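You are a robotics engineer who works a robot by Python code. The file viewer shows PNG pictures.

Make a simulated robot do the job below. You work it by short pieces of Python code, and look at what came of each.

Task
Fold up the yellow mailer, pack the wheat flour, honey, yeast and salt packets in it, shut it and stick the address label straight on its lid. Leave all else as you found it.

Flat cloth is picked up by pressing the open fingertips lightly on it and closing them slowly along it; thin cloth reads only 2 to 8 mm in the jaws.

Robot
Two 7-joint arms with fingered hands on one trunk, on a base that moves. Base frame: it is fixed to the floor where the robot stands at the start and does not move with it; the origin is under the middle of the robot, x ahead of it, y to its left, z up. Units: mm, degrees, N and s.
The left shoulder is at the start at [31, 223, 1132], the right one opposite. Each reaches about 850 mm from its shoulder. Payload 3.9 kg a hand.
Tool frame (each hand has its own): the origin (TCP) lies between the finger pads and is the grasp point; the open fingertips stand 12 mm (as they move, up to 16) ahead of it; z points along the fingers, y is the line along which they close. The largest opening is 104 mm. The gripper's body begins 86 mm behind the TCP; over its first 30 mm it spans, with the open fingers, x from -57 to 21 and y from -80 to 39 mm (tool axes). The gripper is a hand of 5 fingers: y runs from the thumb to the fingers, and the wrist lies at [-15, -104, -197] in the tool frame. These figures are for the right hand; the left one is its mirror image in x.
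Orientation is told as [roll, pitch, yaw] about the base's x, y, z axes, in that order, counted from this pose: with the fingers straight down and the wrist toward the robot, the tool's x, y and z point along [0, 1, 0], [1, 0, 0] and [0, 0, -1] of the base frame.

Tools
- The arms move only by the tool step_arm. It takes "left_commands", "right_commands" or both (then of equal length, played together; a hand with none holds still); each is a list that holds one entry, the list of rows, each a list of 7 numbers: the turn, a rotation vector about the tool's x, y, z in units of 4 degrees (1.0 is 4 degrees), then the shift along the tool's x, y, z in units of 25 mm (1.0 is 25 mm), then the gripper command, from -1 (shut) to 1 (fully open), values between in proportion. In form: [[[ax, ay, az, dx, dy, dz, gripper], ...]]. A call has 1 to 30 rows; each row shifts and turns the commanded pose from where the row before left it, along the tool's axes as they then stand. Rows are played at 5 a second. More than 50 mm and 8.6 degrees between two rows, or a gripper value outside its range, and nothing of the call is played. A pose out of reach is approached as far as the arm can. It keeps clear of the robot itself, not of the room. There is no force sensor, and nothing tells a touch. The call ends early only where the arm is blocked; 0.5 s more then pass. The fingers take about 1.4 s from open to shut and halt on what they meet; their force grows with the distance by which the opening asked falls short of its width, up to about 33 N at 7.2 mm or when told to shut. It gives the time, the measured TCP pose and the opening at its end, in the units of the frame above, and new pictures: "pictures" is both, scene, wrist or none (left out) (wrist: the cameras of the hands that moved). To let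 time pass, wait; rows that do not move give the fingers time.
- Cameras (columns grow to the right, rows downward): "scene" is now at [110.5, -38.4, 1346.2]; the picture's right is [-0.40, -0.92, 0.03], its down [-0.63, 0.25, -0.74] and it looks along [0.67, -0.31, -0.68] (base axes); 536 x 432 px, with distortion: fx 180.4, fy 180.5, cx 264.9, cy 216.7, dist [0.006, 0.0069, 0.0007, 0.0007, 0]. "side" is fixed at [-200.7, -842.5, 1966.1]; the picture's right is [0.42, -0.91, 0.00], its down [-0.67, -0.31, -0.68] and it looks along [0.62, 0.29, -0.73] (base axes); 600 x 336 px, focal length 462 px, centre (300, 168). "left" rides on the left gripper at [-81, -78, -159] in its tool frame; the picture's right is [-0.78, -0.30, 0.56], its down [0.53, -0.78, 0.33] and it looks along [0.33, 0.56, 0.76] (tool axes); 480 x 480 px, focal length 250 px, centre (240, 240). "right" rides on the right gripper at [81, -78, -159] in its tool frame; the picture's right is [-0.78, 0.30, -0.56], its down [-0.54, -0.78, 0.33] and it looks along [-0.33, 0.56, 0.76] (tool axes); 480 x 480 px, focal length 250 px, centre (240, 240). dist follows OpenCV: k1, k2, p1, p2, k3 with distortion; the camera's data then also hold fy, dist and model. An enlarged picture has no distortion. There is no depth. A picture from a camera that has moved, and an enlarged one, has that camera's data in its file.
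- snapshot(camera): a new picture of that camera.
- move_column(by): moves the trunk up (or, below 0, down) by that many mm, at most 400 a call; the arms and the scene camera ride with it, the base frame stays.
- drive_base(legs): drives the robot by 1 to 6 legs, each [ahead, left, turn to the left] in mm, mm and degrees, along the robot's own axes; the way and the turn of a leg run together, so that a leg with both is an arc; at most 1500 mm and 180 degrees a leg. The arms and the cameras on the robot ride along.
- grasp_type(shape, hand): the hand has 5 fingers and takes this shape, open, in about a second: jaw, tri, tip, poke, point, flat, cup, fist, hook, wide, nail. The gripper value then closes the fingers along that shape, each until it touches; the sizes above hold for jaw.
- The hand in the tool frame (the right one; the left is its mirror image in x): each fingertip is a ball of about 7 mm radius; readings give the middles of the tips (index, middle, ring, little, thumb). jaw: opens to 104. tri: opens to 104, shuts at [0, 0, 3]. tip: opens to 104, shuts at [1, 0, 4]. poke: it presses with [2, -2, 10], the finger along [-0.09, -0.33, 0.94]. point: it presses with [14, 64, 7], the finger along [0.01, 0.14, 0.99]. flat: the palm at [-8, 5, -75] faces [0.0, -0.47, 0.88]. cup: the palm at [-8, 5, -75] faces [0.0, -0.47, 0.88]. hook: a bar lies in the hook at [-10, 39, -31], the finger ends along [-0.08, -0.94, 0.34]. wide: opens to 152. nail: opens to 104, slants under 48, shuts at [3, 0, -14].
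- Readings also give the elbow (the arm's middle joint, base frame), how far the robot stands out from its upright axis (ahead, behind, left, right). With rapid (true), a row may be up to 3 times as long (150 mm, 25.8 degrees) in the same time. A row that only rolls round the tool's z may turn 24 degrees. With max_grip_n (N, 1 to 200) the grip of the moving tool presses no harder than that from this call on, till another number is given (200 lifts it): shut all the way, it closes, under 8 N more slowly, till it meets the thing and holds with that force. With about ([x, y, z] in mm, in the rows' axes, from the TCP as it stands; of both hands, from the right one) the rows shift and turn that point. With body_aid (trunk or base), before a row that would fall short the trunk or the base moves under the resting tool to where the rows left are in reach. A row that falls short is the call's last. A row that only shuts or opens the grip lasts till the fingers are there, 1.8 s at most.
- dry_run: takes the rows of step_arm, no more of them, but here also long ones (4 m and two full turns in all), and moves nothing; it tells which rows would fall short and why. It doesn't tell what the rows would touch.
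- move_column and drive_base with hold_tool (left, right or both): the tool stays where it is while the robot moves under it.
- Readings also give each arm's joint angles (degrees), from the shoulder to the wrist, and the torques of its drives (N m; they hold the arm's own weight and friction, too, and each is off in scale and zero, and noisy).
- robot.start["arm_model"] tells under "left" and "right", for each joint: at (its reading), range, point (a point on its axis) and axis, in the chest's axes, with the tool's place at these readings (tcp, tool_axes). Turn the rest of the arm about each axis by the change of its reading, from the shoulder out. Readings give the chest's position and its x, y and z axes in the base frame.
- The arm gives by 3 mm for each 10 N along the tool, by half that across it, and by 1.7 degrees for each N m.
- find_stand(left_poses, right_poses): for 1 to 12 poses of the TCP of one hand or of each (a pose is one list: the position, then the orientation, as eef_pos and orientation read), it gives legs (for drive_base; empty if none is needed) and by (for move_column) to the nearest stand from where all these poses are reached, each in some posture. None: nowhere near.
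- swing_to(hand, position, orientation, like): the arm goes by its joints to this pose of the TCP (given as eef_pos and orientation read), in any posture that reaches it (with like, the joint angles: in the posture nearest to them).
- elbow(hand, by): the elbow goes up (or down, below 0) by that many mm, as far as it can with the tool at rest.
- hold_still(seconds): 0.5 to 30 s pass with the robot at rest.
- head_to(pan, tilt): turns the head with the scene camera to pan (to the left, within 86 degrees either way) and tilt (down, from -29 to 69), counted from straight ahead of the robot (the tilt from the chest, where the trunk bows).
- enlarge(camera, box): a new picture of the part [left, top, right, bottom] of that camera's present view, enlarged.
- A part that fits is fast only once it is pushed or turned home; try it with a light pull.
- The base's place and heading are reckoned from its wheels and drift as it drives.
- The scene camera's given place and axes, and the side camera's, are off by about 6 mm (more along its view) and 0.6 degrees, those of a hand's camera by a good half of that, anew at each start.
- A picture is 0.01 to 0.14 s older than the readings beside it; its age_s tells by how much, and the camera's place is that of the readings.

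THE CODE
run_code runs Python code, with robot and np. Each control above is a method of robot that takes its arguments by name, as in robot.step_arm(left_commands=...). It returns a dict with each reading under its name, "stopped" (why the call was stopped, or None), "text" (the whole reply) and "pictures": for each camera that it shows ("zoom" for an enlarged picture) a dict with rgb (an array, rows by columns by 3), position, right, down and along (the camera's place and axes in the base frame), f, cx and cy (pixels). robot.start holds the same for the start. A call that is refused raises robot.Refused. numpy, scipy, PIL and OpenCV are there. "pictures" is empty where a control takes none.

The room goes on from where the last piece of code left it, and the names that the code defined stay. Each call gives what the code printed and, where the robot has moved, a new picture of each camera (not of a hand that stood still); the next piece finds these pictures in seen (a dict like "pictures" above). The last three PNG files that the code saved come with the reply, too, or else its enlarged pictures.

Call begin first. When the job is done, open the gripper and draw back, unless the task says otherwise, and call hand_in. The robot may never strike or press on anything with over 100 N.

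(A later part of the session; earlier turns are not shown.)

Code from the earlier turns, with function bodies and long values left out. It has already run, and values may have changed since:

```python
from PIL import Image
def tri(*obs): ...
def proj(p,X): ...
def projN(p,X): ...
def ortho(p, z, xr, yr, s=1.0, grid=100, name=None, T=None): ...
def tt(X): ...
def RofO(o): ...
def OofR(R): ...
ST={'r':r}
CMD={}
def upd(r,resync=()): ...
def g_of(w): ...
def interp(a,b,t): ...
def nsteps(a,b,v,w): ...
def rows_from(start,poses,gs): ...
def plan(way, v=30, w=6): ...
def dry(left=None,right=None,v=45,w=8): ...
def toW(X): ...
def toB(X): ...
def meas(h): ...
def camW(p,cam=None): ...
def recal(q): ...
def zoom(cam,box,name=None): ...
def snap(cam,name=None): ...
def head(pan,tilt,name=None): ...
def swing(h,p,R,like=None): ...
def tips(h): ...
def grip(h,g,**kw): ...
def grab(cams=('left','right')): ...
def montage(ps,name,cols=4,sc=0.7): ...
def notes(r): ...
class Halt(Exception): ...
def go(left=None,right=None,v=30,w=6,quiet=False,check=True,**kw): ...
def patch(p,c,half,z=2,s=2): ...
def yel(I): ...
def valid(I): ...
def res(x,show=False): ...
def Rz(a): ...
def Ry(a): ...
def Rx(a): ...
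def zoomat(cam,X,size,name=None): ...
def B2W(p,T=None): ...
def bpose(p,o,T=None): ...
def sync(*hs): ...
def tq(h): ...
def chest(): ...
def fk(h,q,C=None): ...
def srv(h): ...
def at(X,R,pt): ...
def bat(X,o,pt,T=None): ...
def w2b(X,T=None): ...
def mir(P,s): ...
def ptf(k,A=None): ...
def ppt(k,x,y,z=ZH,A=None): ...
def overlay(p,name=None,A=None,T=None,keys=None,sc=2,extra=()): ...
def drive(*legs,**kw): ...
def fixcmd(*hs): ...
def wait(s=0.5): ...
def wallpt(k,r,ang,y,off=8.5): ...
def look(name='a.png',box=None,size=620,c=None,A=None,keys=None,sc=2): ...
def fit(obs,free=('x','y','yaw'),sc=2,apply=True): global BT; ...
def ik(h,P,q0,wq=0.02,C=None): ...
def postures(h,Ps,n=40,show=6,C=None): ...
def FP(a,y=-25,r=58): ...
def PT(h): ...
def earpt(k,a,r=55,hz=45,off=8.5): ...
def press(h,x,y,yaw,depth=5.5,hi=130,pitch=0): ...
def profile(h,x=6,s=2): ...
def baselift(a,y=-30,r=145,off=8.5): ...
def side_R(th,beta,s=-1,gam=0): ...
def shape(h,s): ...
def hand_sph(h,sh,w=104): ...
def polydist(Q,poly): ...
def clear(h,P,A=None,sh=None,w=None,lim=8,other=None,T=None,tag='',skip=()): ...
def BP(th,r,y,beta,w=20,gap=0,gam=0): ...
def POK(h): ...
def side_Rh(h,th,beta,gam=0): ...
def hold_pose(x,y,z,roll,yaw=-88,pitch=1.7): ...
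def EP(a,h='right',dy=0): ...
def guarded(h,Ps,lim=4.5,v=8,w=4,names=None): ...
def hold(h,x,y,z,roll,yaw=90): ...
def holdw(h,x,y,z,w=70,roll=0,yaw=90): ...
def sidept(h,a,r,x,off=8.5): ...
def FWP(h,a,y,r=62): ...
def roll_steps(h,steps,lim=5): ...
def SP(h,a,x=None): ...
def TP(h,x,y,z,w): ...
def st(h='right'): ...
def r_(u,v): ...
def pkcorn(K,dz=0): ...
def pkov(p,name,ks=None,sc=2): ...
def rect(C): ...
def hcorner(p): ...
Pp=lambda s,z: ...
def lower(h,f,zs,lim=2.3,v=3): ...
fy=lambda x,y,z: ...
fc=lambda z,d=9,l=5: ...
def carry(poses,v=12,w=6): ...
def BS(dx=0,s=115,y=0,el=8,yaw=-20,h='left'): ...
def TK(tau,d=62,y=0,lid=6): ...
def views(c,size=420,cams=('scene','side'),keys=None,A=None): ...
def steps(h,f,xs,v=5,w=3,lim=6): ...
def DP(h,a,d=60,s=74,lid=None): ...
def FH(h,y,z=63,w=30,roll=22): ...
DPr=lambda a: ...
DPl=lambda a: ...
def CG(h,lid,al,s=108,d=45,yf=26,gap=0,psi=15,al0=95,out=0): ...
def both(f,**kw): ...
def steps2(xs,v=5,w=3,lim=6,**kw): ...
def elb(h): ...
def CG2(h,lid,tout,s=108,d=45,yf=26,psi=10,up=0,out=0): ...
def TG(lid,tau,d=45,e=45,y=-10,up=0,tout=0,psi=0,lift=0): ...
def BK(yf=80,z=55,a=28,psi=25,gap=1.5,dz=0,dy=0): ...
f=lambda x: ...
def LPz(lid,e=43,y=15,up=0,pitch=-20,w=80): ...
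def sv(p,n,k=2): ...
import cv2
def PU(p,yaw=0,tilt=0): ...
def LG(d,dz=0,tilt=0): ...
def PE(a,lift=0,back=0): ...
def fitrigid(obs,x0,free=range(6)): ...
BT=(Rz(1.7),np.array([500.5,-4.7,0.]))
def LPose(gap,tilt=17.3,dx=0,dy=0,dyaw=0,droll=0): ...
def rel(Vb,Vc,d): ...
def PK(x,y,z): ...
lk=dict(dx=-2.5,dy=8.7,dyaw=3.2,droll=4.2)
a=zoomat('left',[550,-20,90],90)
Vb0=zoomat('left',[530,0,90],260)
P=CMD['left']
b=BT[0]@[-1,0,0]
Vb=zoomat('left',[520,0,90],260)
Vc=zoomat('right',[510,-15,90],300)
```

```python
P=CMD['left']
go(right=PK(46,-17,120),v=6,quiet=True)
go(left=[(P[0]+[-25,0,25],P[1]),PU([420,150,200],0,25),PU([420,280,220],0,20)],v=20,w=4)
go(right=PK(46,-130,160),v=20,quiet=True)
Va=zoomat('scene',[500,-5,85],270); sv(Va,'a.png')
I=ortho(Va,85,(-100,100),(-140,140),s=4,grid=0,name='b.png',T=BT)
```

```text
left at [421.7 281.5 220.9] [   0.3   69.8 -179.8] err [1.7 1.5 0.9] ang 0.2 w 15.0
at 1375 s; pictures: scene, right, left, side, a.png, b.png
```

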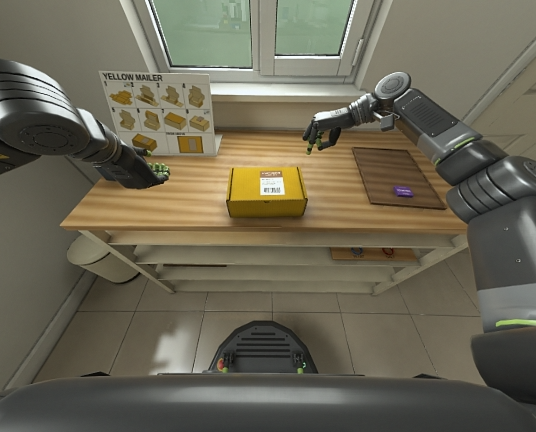

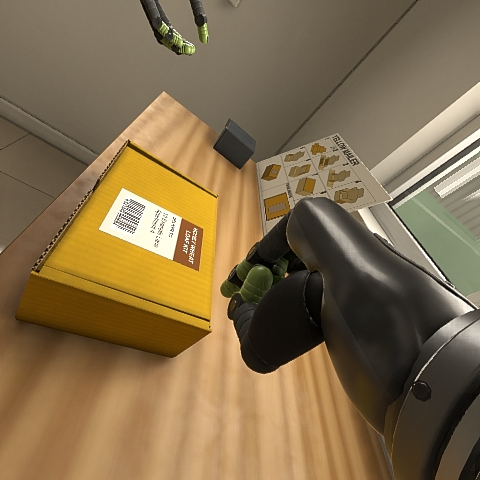

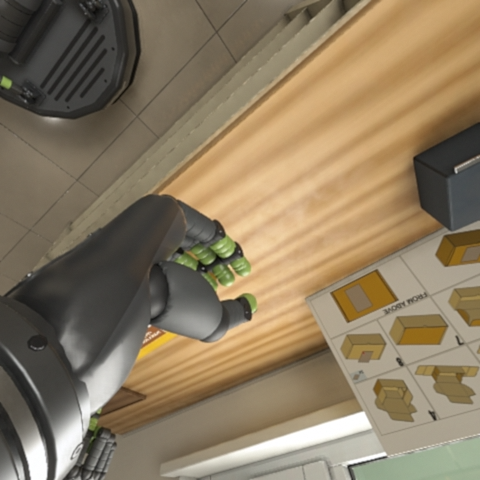

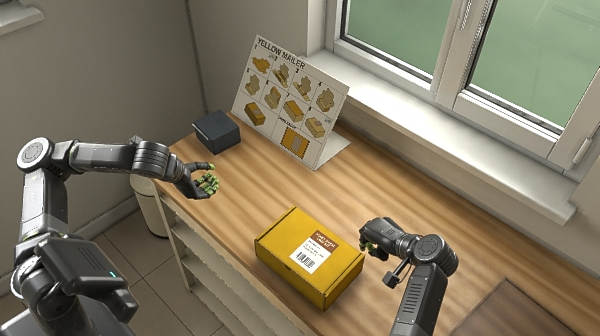

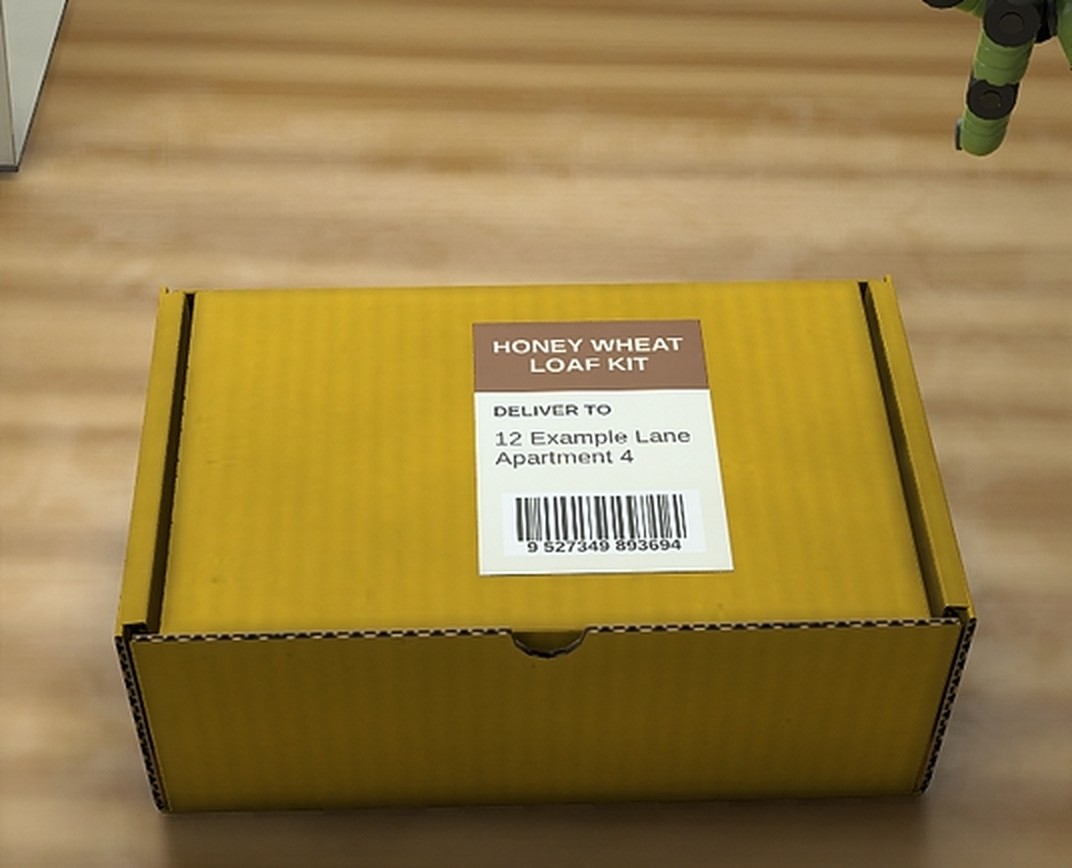

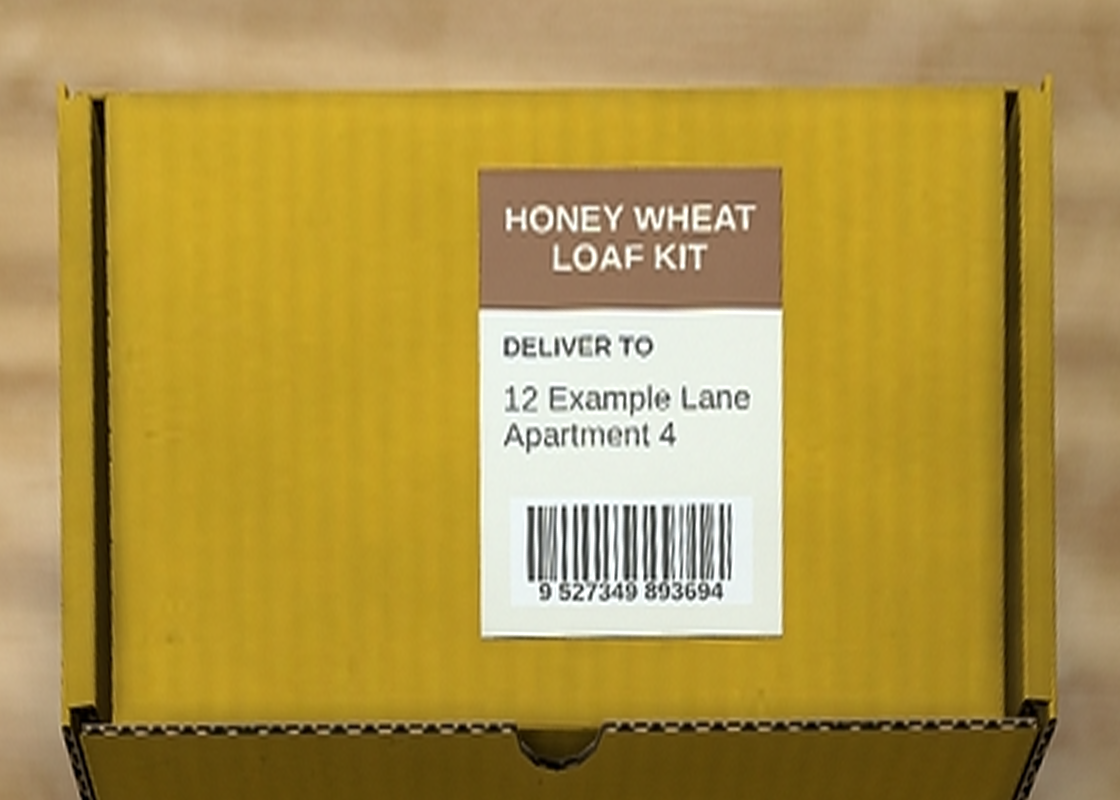

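```python
def press(x,y,lim=3.6):
    z0=85.5+x*0.03
    go(right=PK(x,y+3,z0+14),v=15,quiet=True)
    go(right=PK(x,y+3,z0+2),v=4,quiet=True); t0=np.array(tq('right'))
    for dz in (-0.5,-2.5,-4,-5.5,-7):
        go(right=PK(x,y+3,z0+dz),v=2,quiet=True); e=meas('right')[0]-CMD['right'][0]
        if e[2]>lim: break
    wait(1.2)
    print((x,y),'dz',dz,'err',e,'dtq',(np.array(tq('right'))-t0)[:4],'tip',w2b(tips('right')[0]))
    go(right=PK(x,y+3,z0+14),v=5,quiet=True)
go(right=PK(0,-30,130),v=20,quiet=True)
press(0,-18)
Vc=zoomat('right',[500,-15,85],300); sv(Vc,'c.png')
```

```text
(0, -18) dz -7 err [0.6 0.6 4.8] dtq [-3.9  0.4 -3.7 -0.4] tip [ -2.1 -18.2  89.7]
at 1385 s; pictures: scene, right, side, c.png
```

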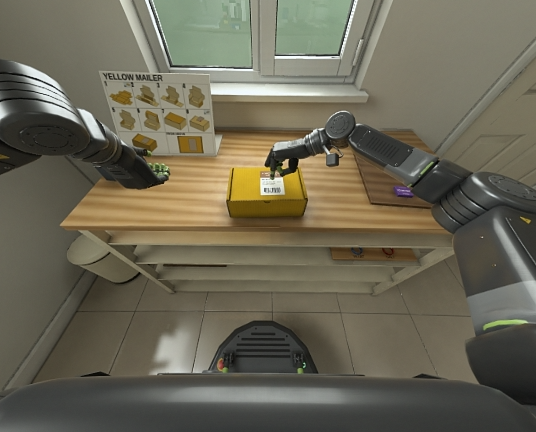

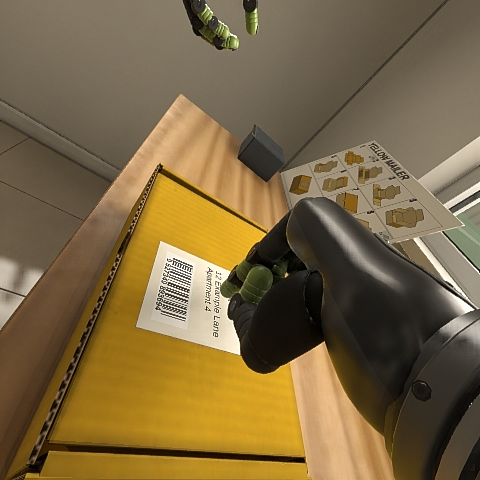

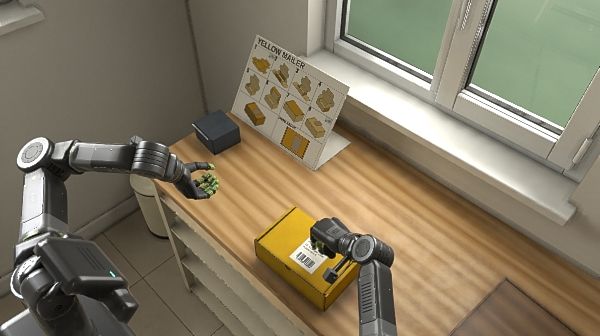

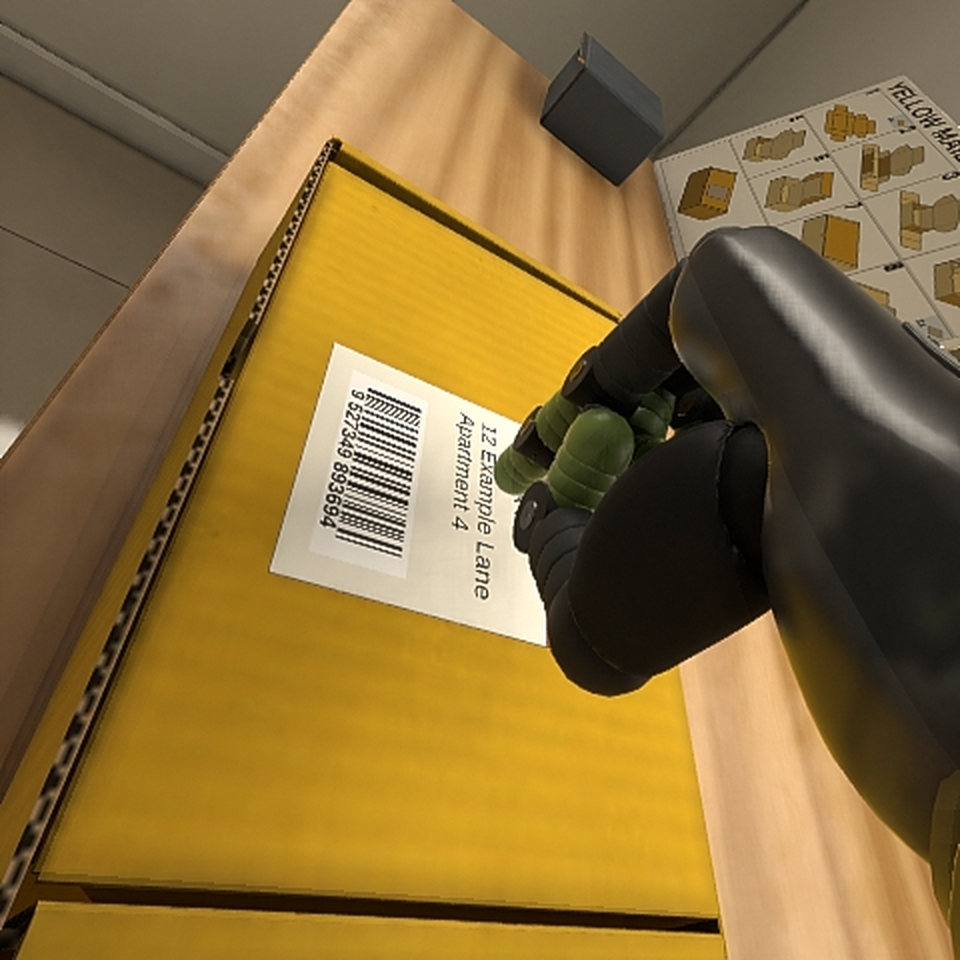

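```python
for xy in ((44,6),(44,-43),(-44,-43),(-44,6)): press(*xy,lim=2.8)
go(right=PK(-20,-40,140),v=15,quiet=True)
PR=(np.array([430,-230,200.]),RofO([25,-25,25]))
go(right=PR,v=20)
Vc=zoomat('right',[500,-4,60],340); sv(Vc,'c.png')
Va=zoomat('scene',[500,-5,85],270); sv(Va,'a.png')
I=ortho(Va,85,(-100,100),(-140,140),s=4,grid=0,name='b.png',T=BT)
```

```text
(44, 6) dz -5.5 err [-0.2  0.4  3.5] dtq [-3.3  0.1 -2.8 -0.3] tip [42.3  6.2 91.2]
(44, -43) dz -5.5 err [1.  1.9 3.8] dtq [-2.9  1.5 -2.7 -0.4] tip [ 42.5 -45.6  88.7]
(-44, -43) dz -5.5 err [-0.4  0.3  4.1] dtq [-3.8  0.2 -3.8  0. ] tip [-45.6 -44.2  90. ]
(-44, 6) dz -5.5 err [0.6 1.2 3.9] dtq [-3.4  0.7 -3.7 -0.4] tip [-45.    4.8  89.4]
right at [ 428.8 -230.5  197.7] [ 25.  -25.3  24.7] err [-1.2 -0.5 -2.3] ang 0.4 w 0.0
at 1419 s; pictures: scene, right, side, c.png, a.png, b.png
```

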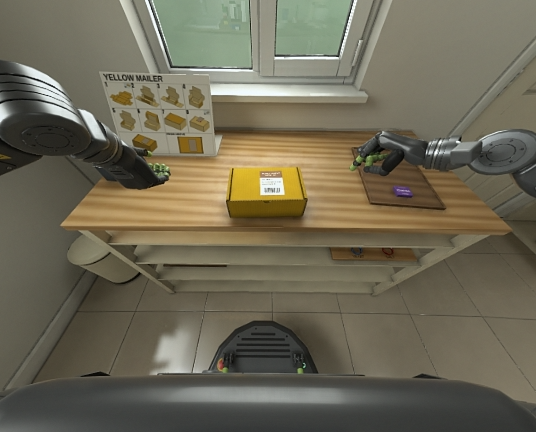

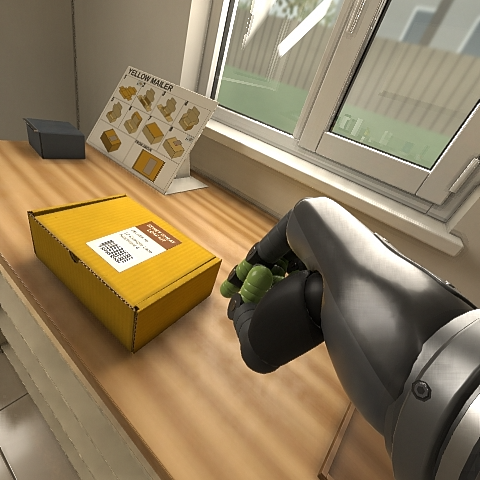

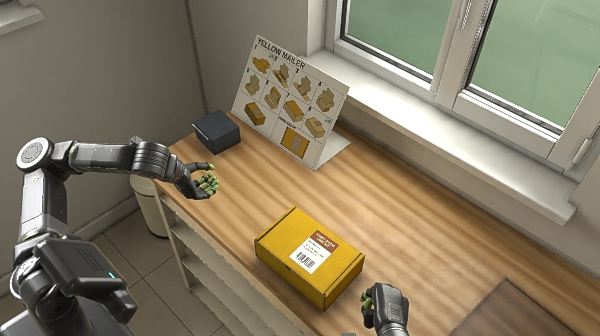

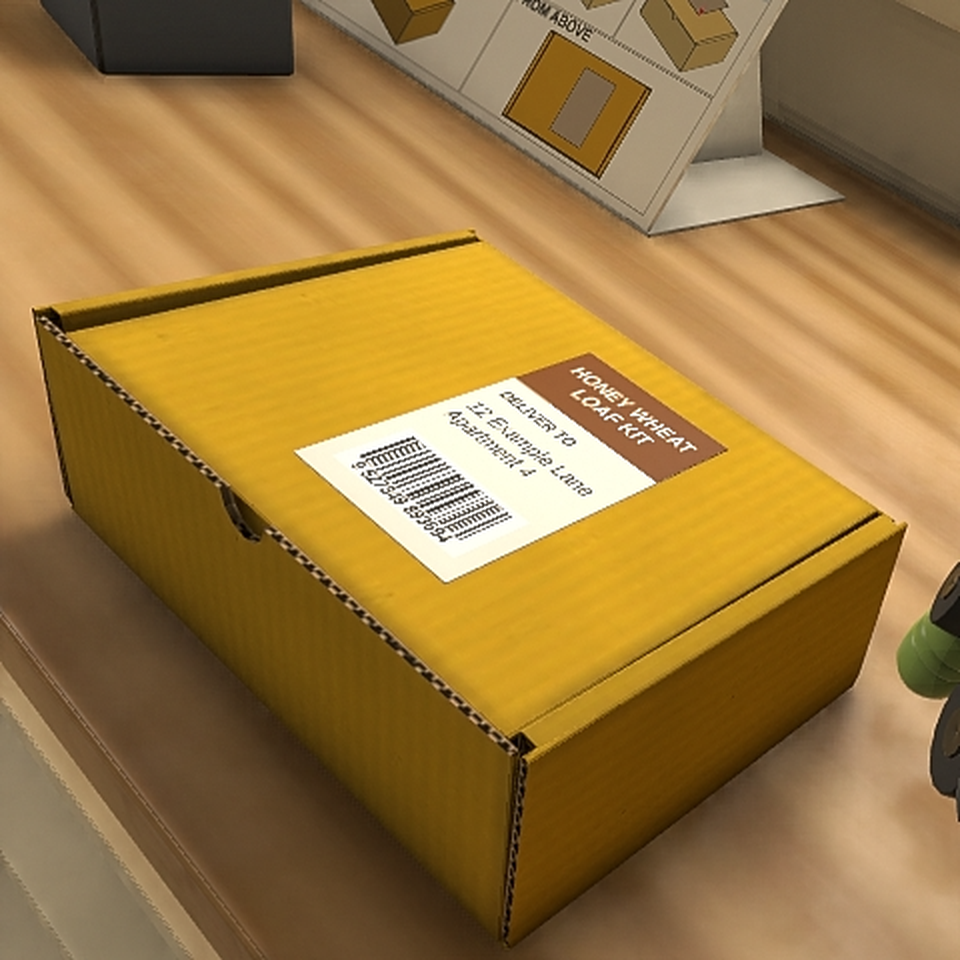

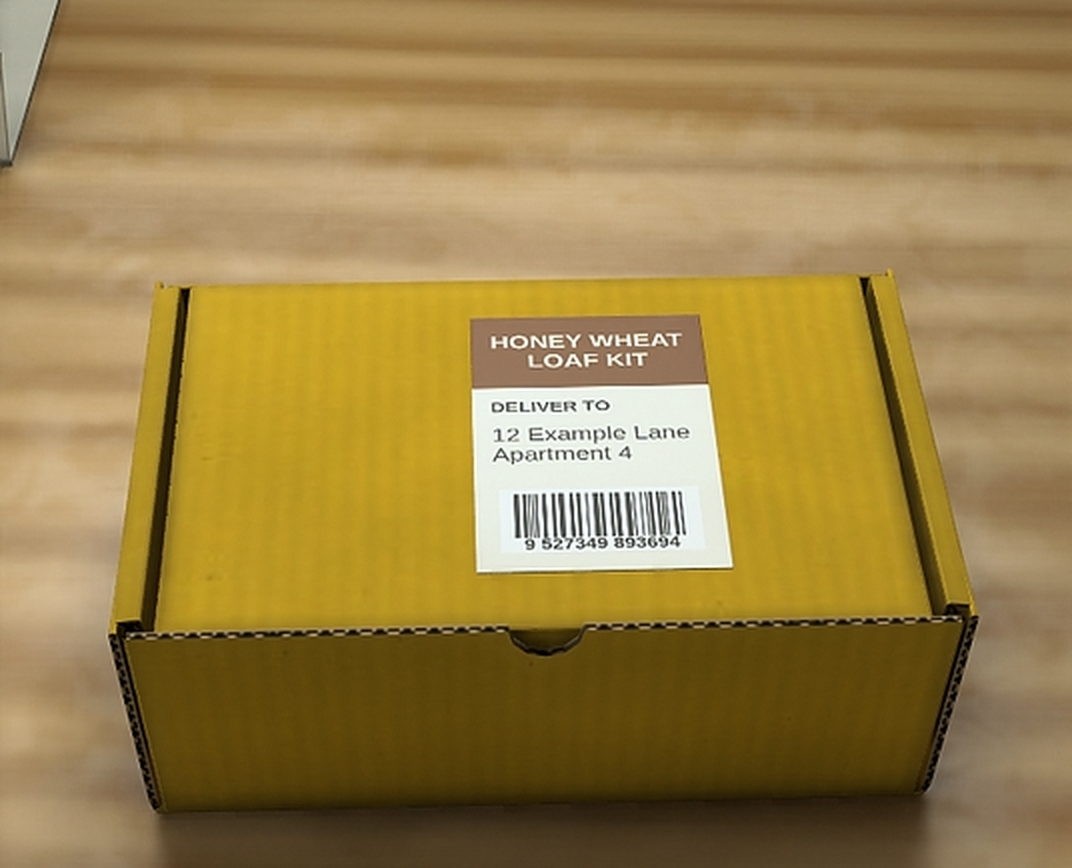

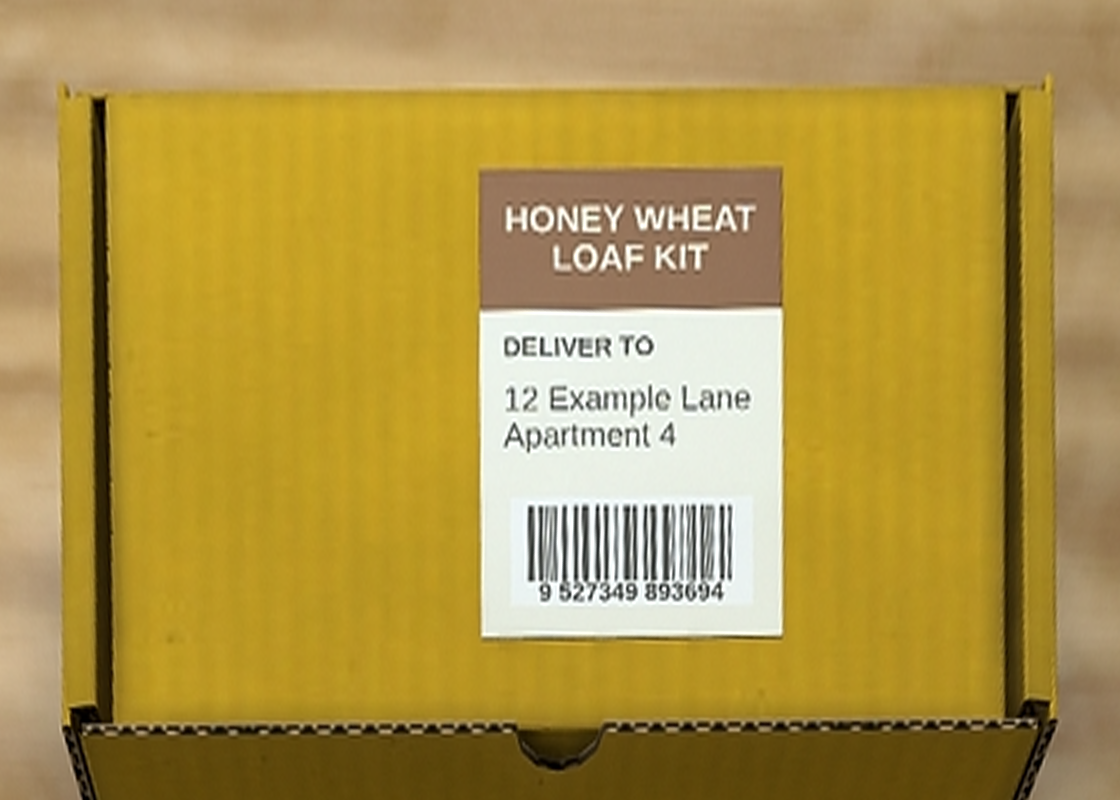

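```python
I0=np.asarray(I).astype(np.float32)
go(right=[PK(-10,-60,150),PK(0,-12,100)],v=20,quiet=True)
go(right=PK(0,-12,87),v=4,quiet=True)
for z in (84.5,83,82):
    go(right=PK(0,-12,z),v=2,quiet=True); e=meas('right')[0]-CMD['right'][0]; print(z,e,tq('right'))
print(w2b(tips('right')[0]))
go(right=PK(0,-19,82),v=1,quiet=True); wait(0.5); print(meas('right')[0]-CMD['right'][0],tq('right'),w2b(tips('right')[0]))
go(right=PK(0,-19,100),v=4,quiet=True)
go(right=[PK(-20,-40,140),PR],v=20,quiet=True)
Va=zoomat('scene',[500,-5,85],270); sv(Va,'a.png')
I=ortho(Va,85,(-100,100),(-140,140),s=4,grid=0,name='b.png',T=BT)
I1=np.asarray(I).astype(np.float32)
def shift(box):
    a=I0[box[1]:box[3],box[0]:box[2]].mean(-1); b=I1[box[1]-40:box[3]+40,box[0]-40:box[2]+40].mean(-1)
    r=cv2.matchTemplate(b,a,cv2.TM_CCOEFF_NORMED); j,i=np.unravel_index(r.argmax(),r.shape); return (i-40)/4,(j-40)/4
print('label',shift((470,160,795,470)),'box corners',shift((45,60,200,200)),shift((950,60,1070,200)),'notch',shift((480,700,640,758)))
```

```text
84.5 [ 0.8  0.6 -0.4] [17.   0.3  7.1  0.7  0.6  0.6 -0. ]
83 [0.6 0.6 0.6] [16.   1.4  6.5  0.8  0.4  0.5 -0. ]
82 [0.3 0.7 3. ] [15.1  1.4  6.   1.1  0.2  0.4 -0.1]
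[ -1.1 -15.7  90.7]
[0.7 1.4 2. ] [15.4  1.8  5.3  0.4  0.   0.  -0. ] [ -2.3 -23.9  91. ]
label (np.float64(0.0), np.float64(0.0)) box corners (np.float64(0.0), np.float64(0.0)) (np.float64(0.0), np.float64(0.0)) notch (np.float64(0.0), np.float64(0.0))
at 1433 s; pictures: scene, side, a.png, b.png
```

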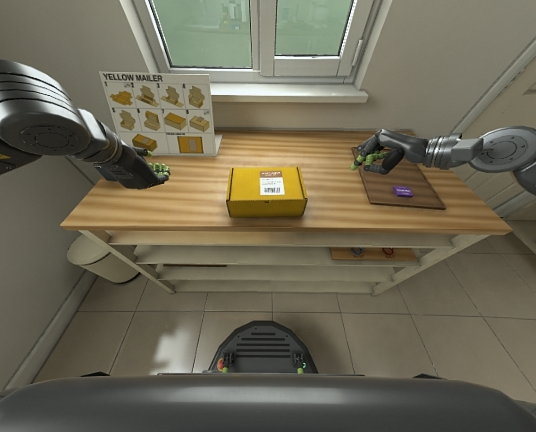

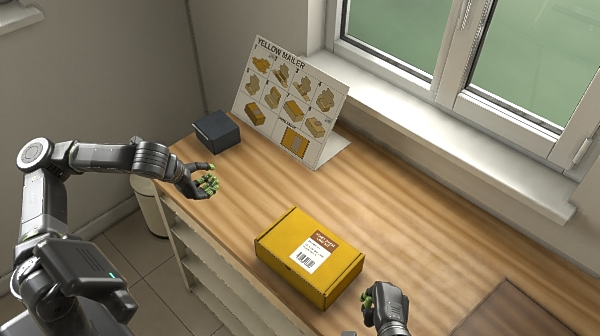

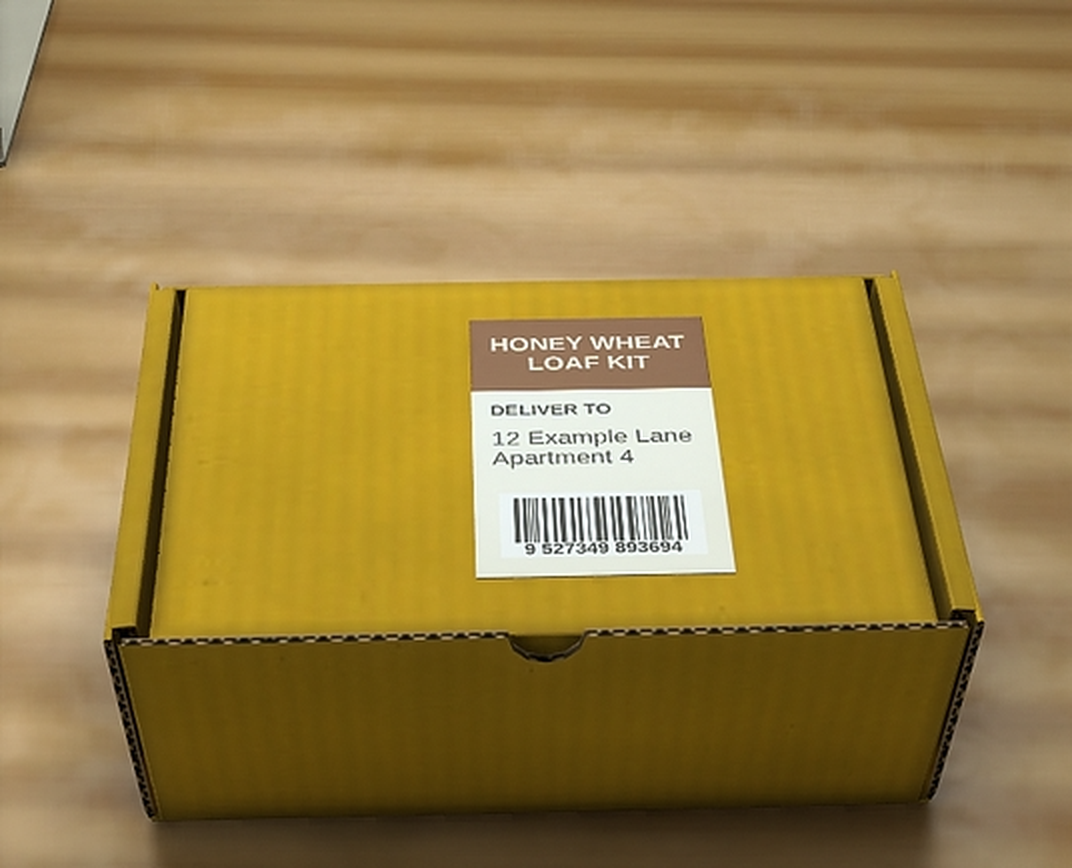

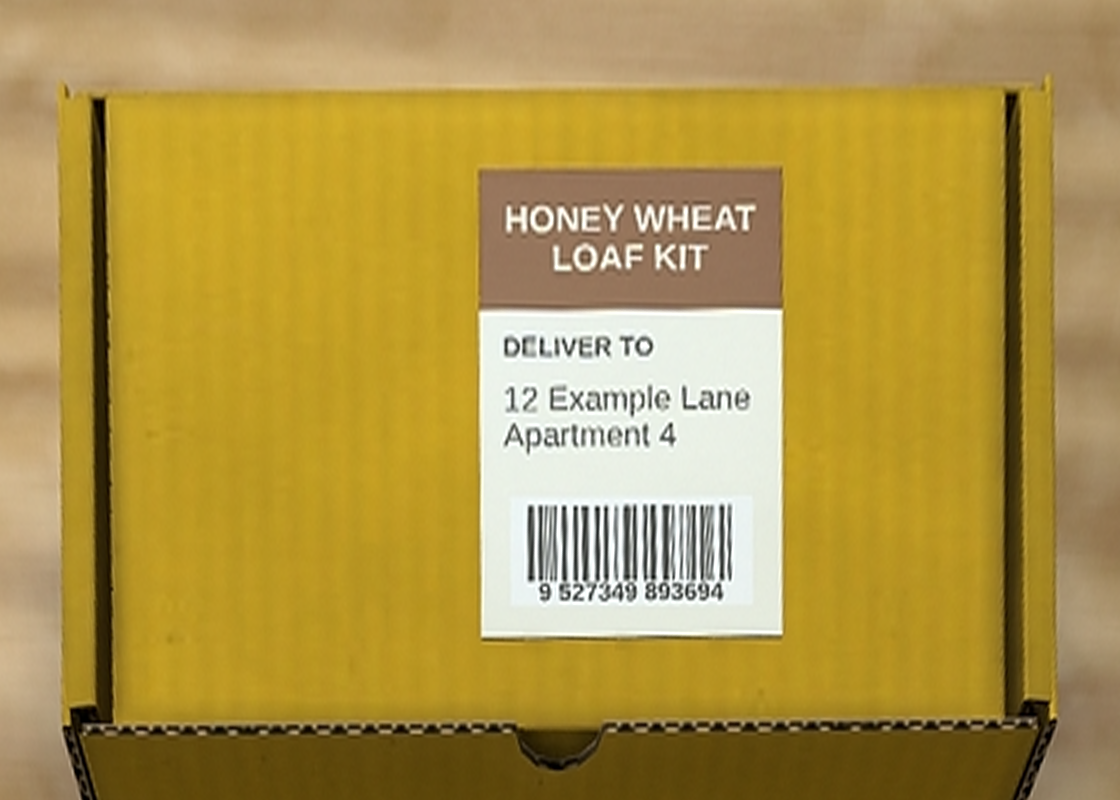

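```python
shape('right','jaw')
go(left=PU([400,330,250],0,15)+(1.0,),right=(np.array([400,-290,240.]),RofO([25,-25,20]),1.0),v=20)
drive([-120,0,0])
wait(5)
s0=robot.start['pictures']['side']['rgb']; s1=robot.snapshot(camera='side')['pictures']['side']['rgb']
Image.fromarray(np.vstack([s0,s1]).astype(np.uint8)).resize((1200,1344),Image.LANCZOS).save('a.png')
p=zoomat('scene',[500,-5,60],320); sv(p,'b.png')
p=zoomat('scene',[560,-500,10],420); sv(p,'c.png')
print(ST['r']['left_width'], ST['r']['right_width'])
```

```text
right jaw [[6.3, 57.1, 2.0], [-11.3, 59.3, 4.0], [-27.7, 59.5, 0.6], [-42.0, 57.2, -19.4], [-0.3, -60.4, 2.1]]
left at [399.5 329.2 249.6] [ -0.1  74.9 179.7] err [-0.5 -0.8 -0.4] ang 0.2 w 99.4
right at [ 400.8 -289.5  239.2] [ 25.2 -25.   19.8] err [ 0.8  0.5 -0.8] ang 0.2 w 101.1
base [-186.5    7.4] -0.10000000000000142 None []
99.4 101.1
at 1443 s; pictures: scene, right, left, side, a.png, b.png, c.png
```

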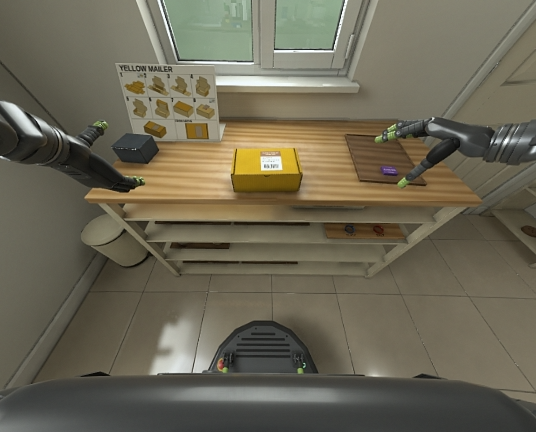

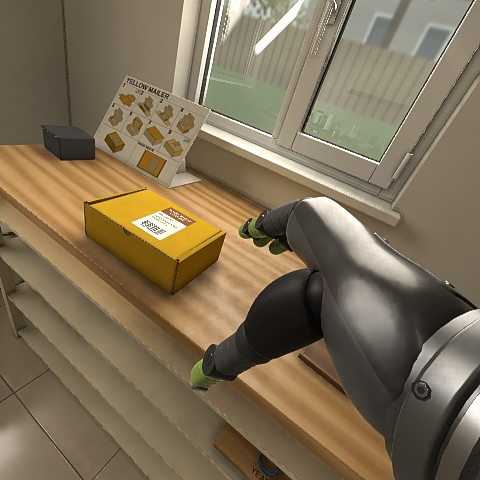

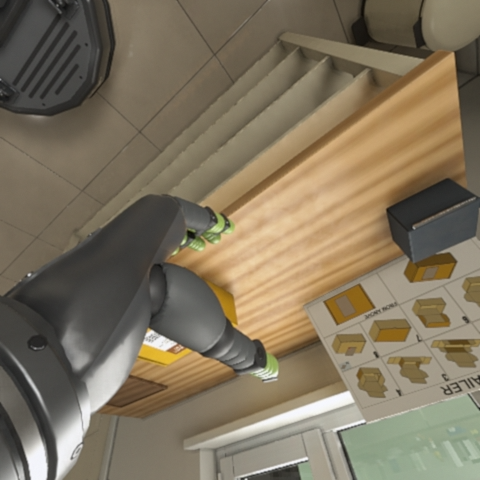

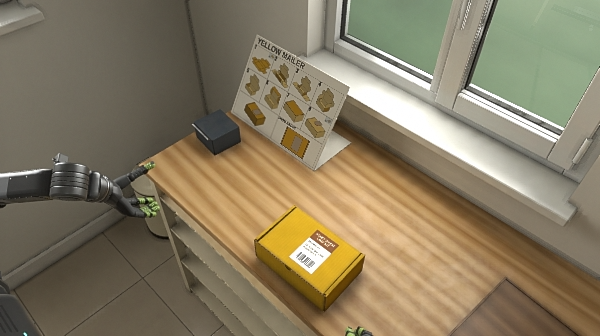

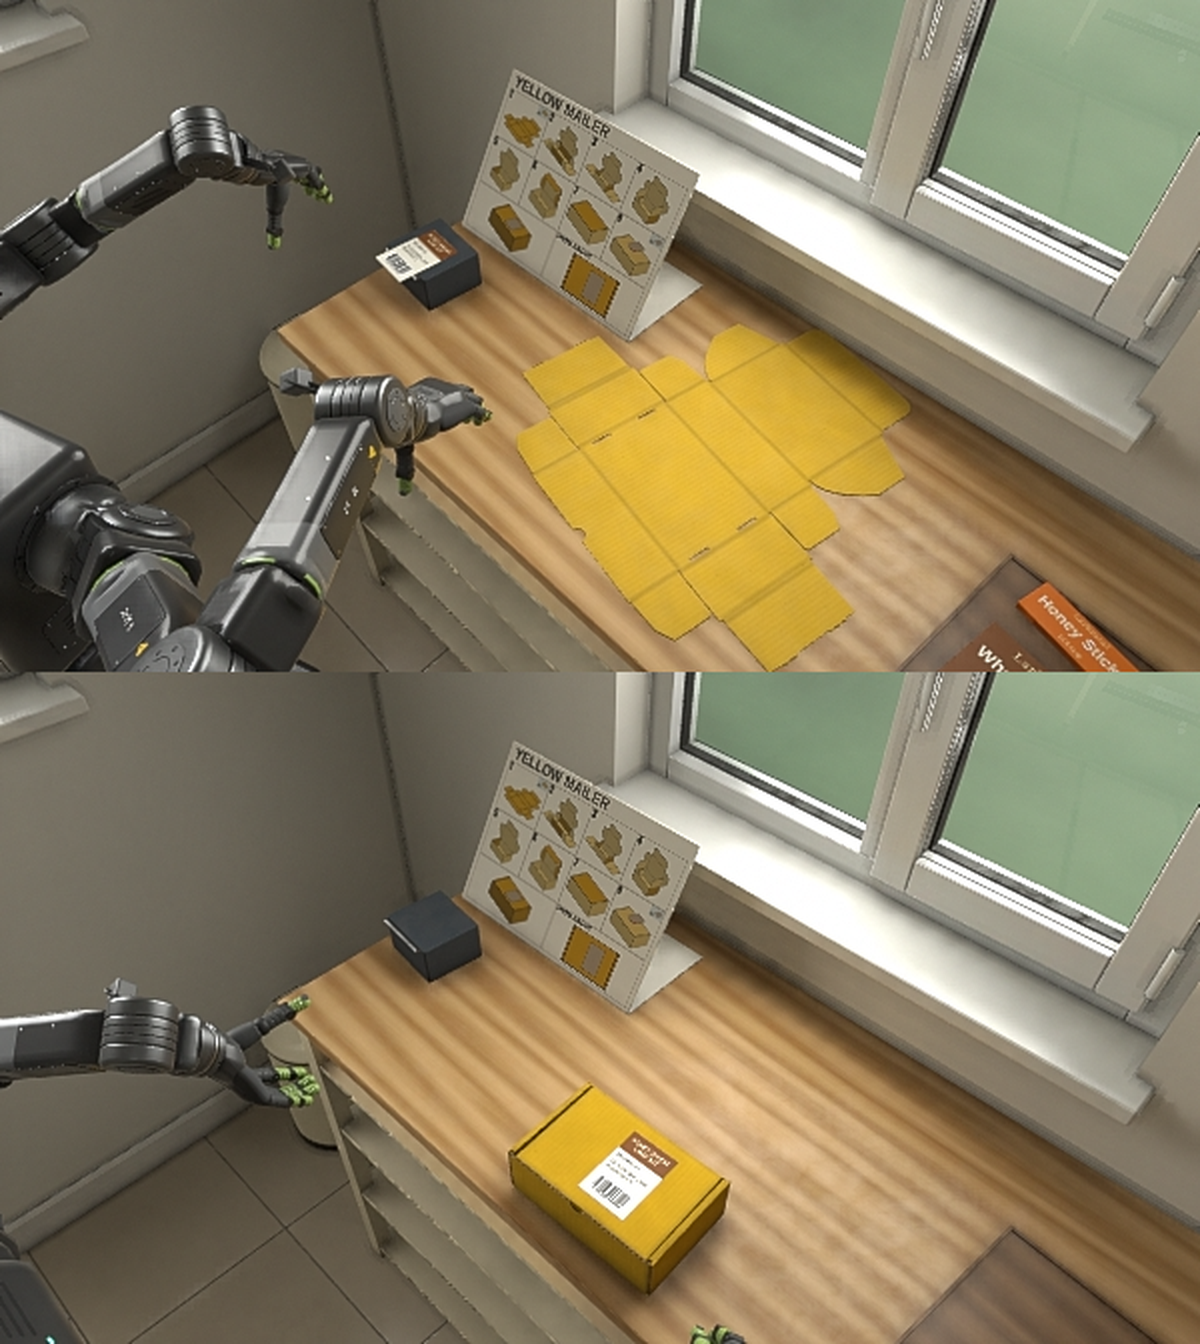

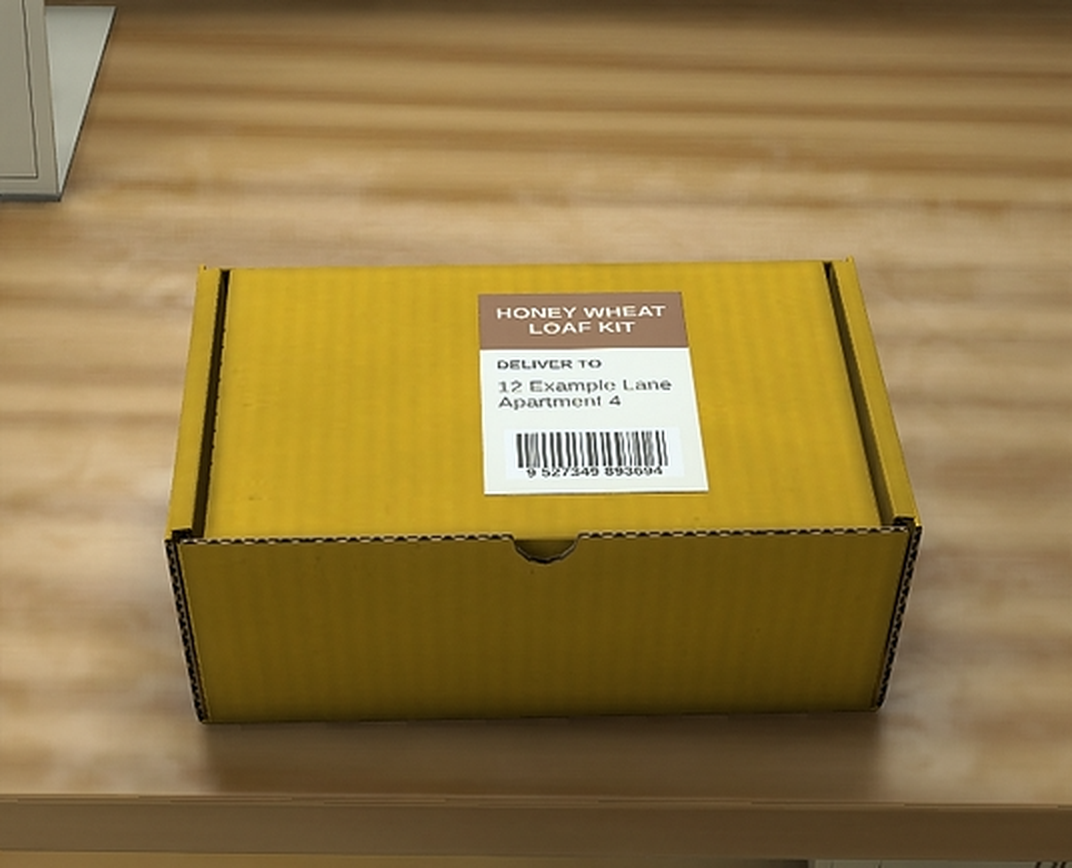

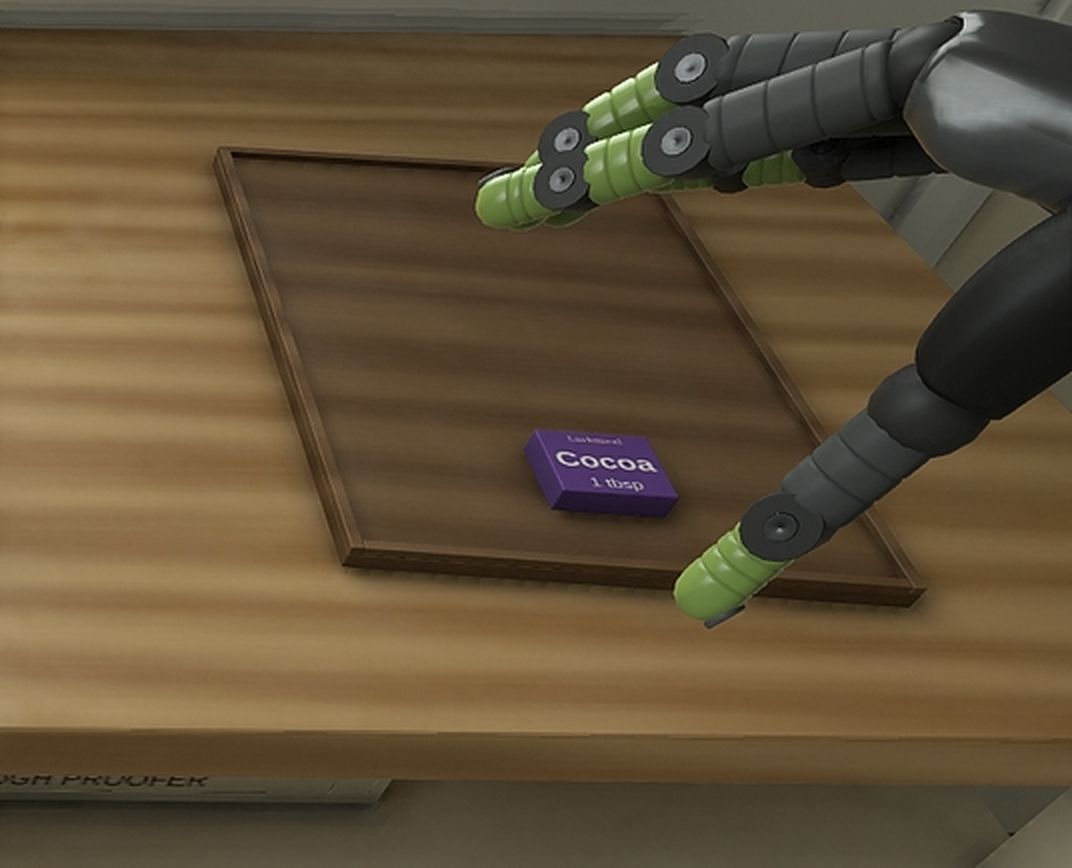

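Request:
hand_in()

```text
Handed in.
```

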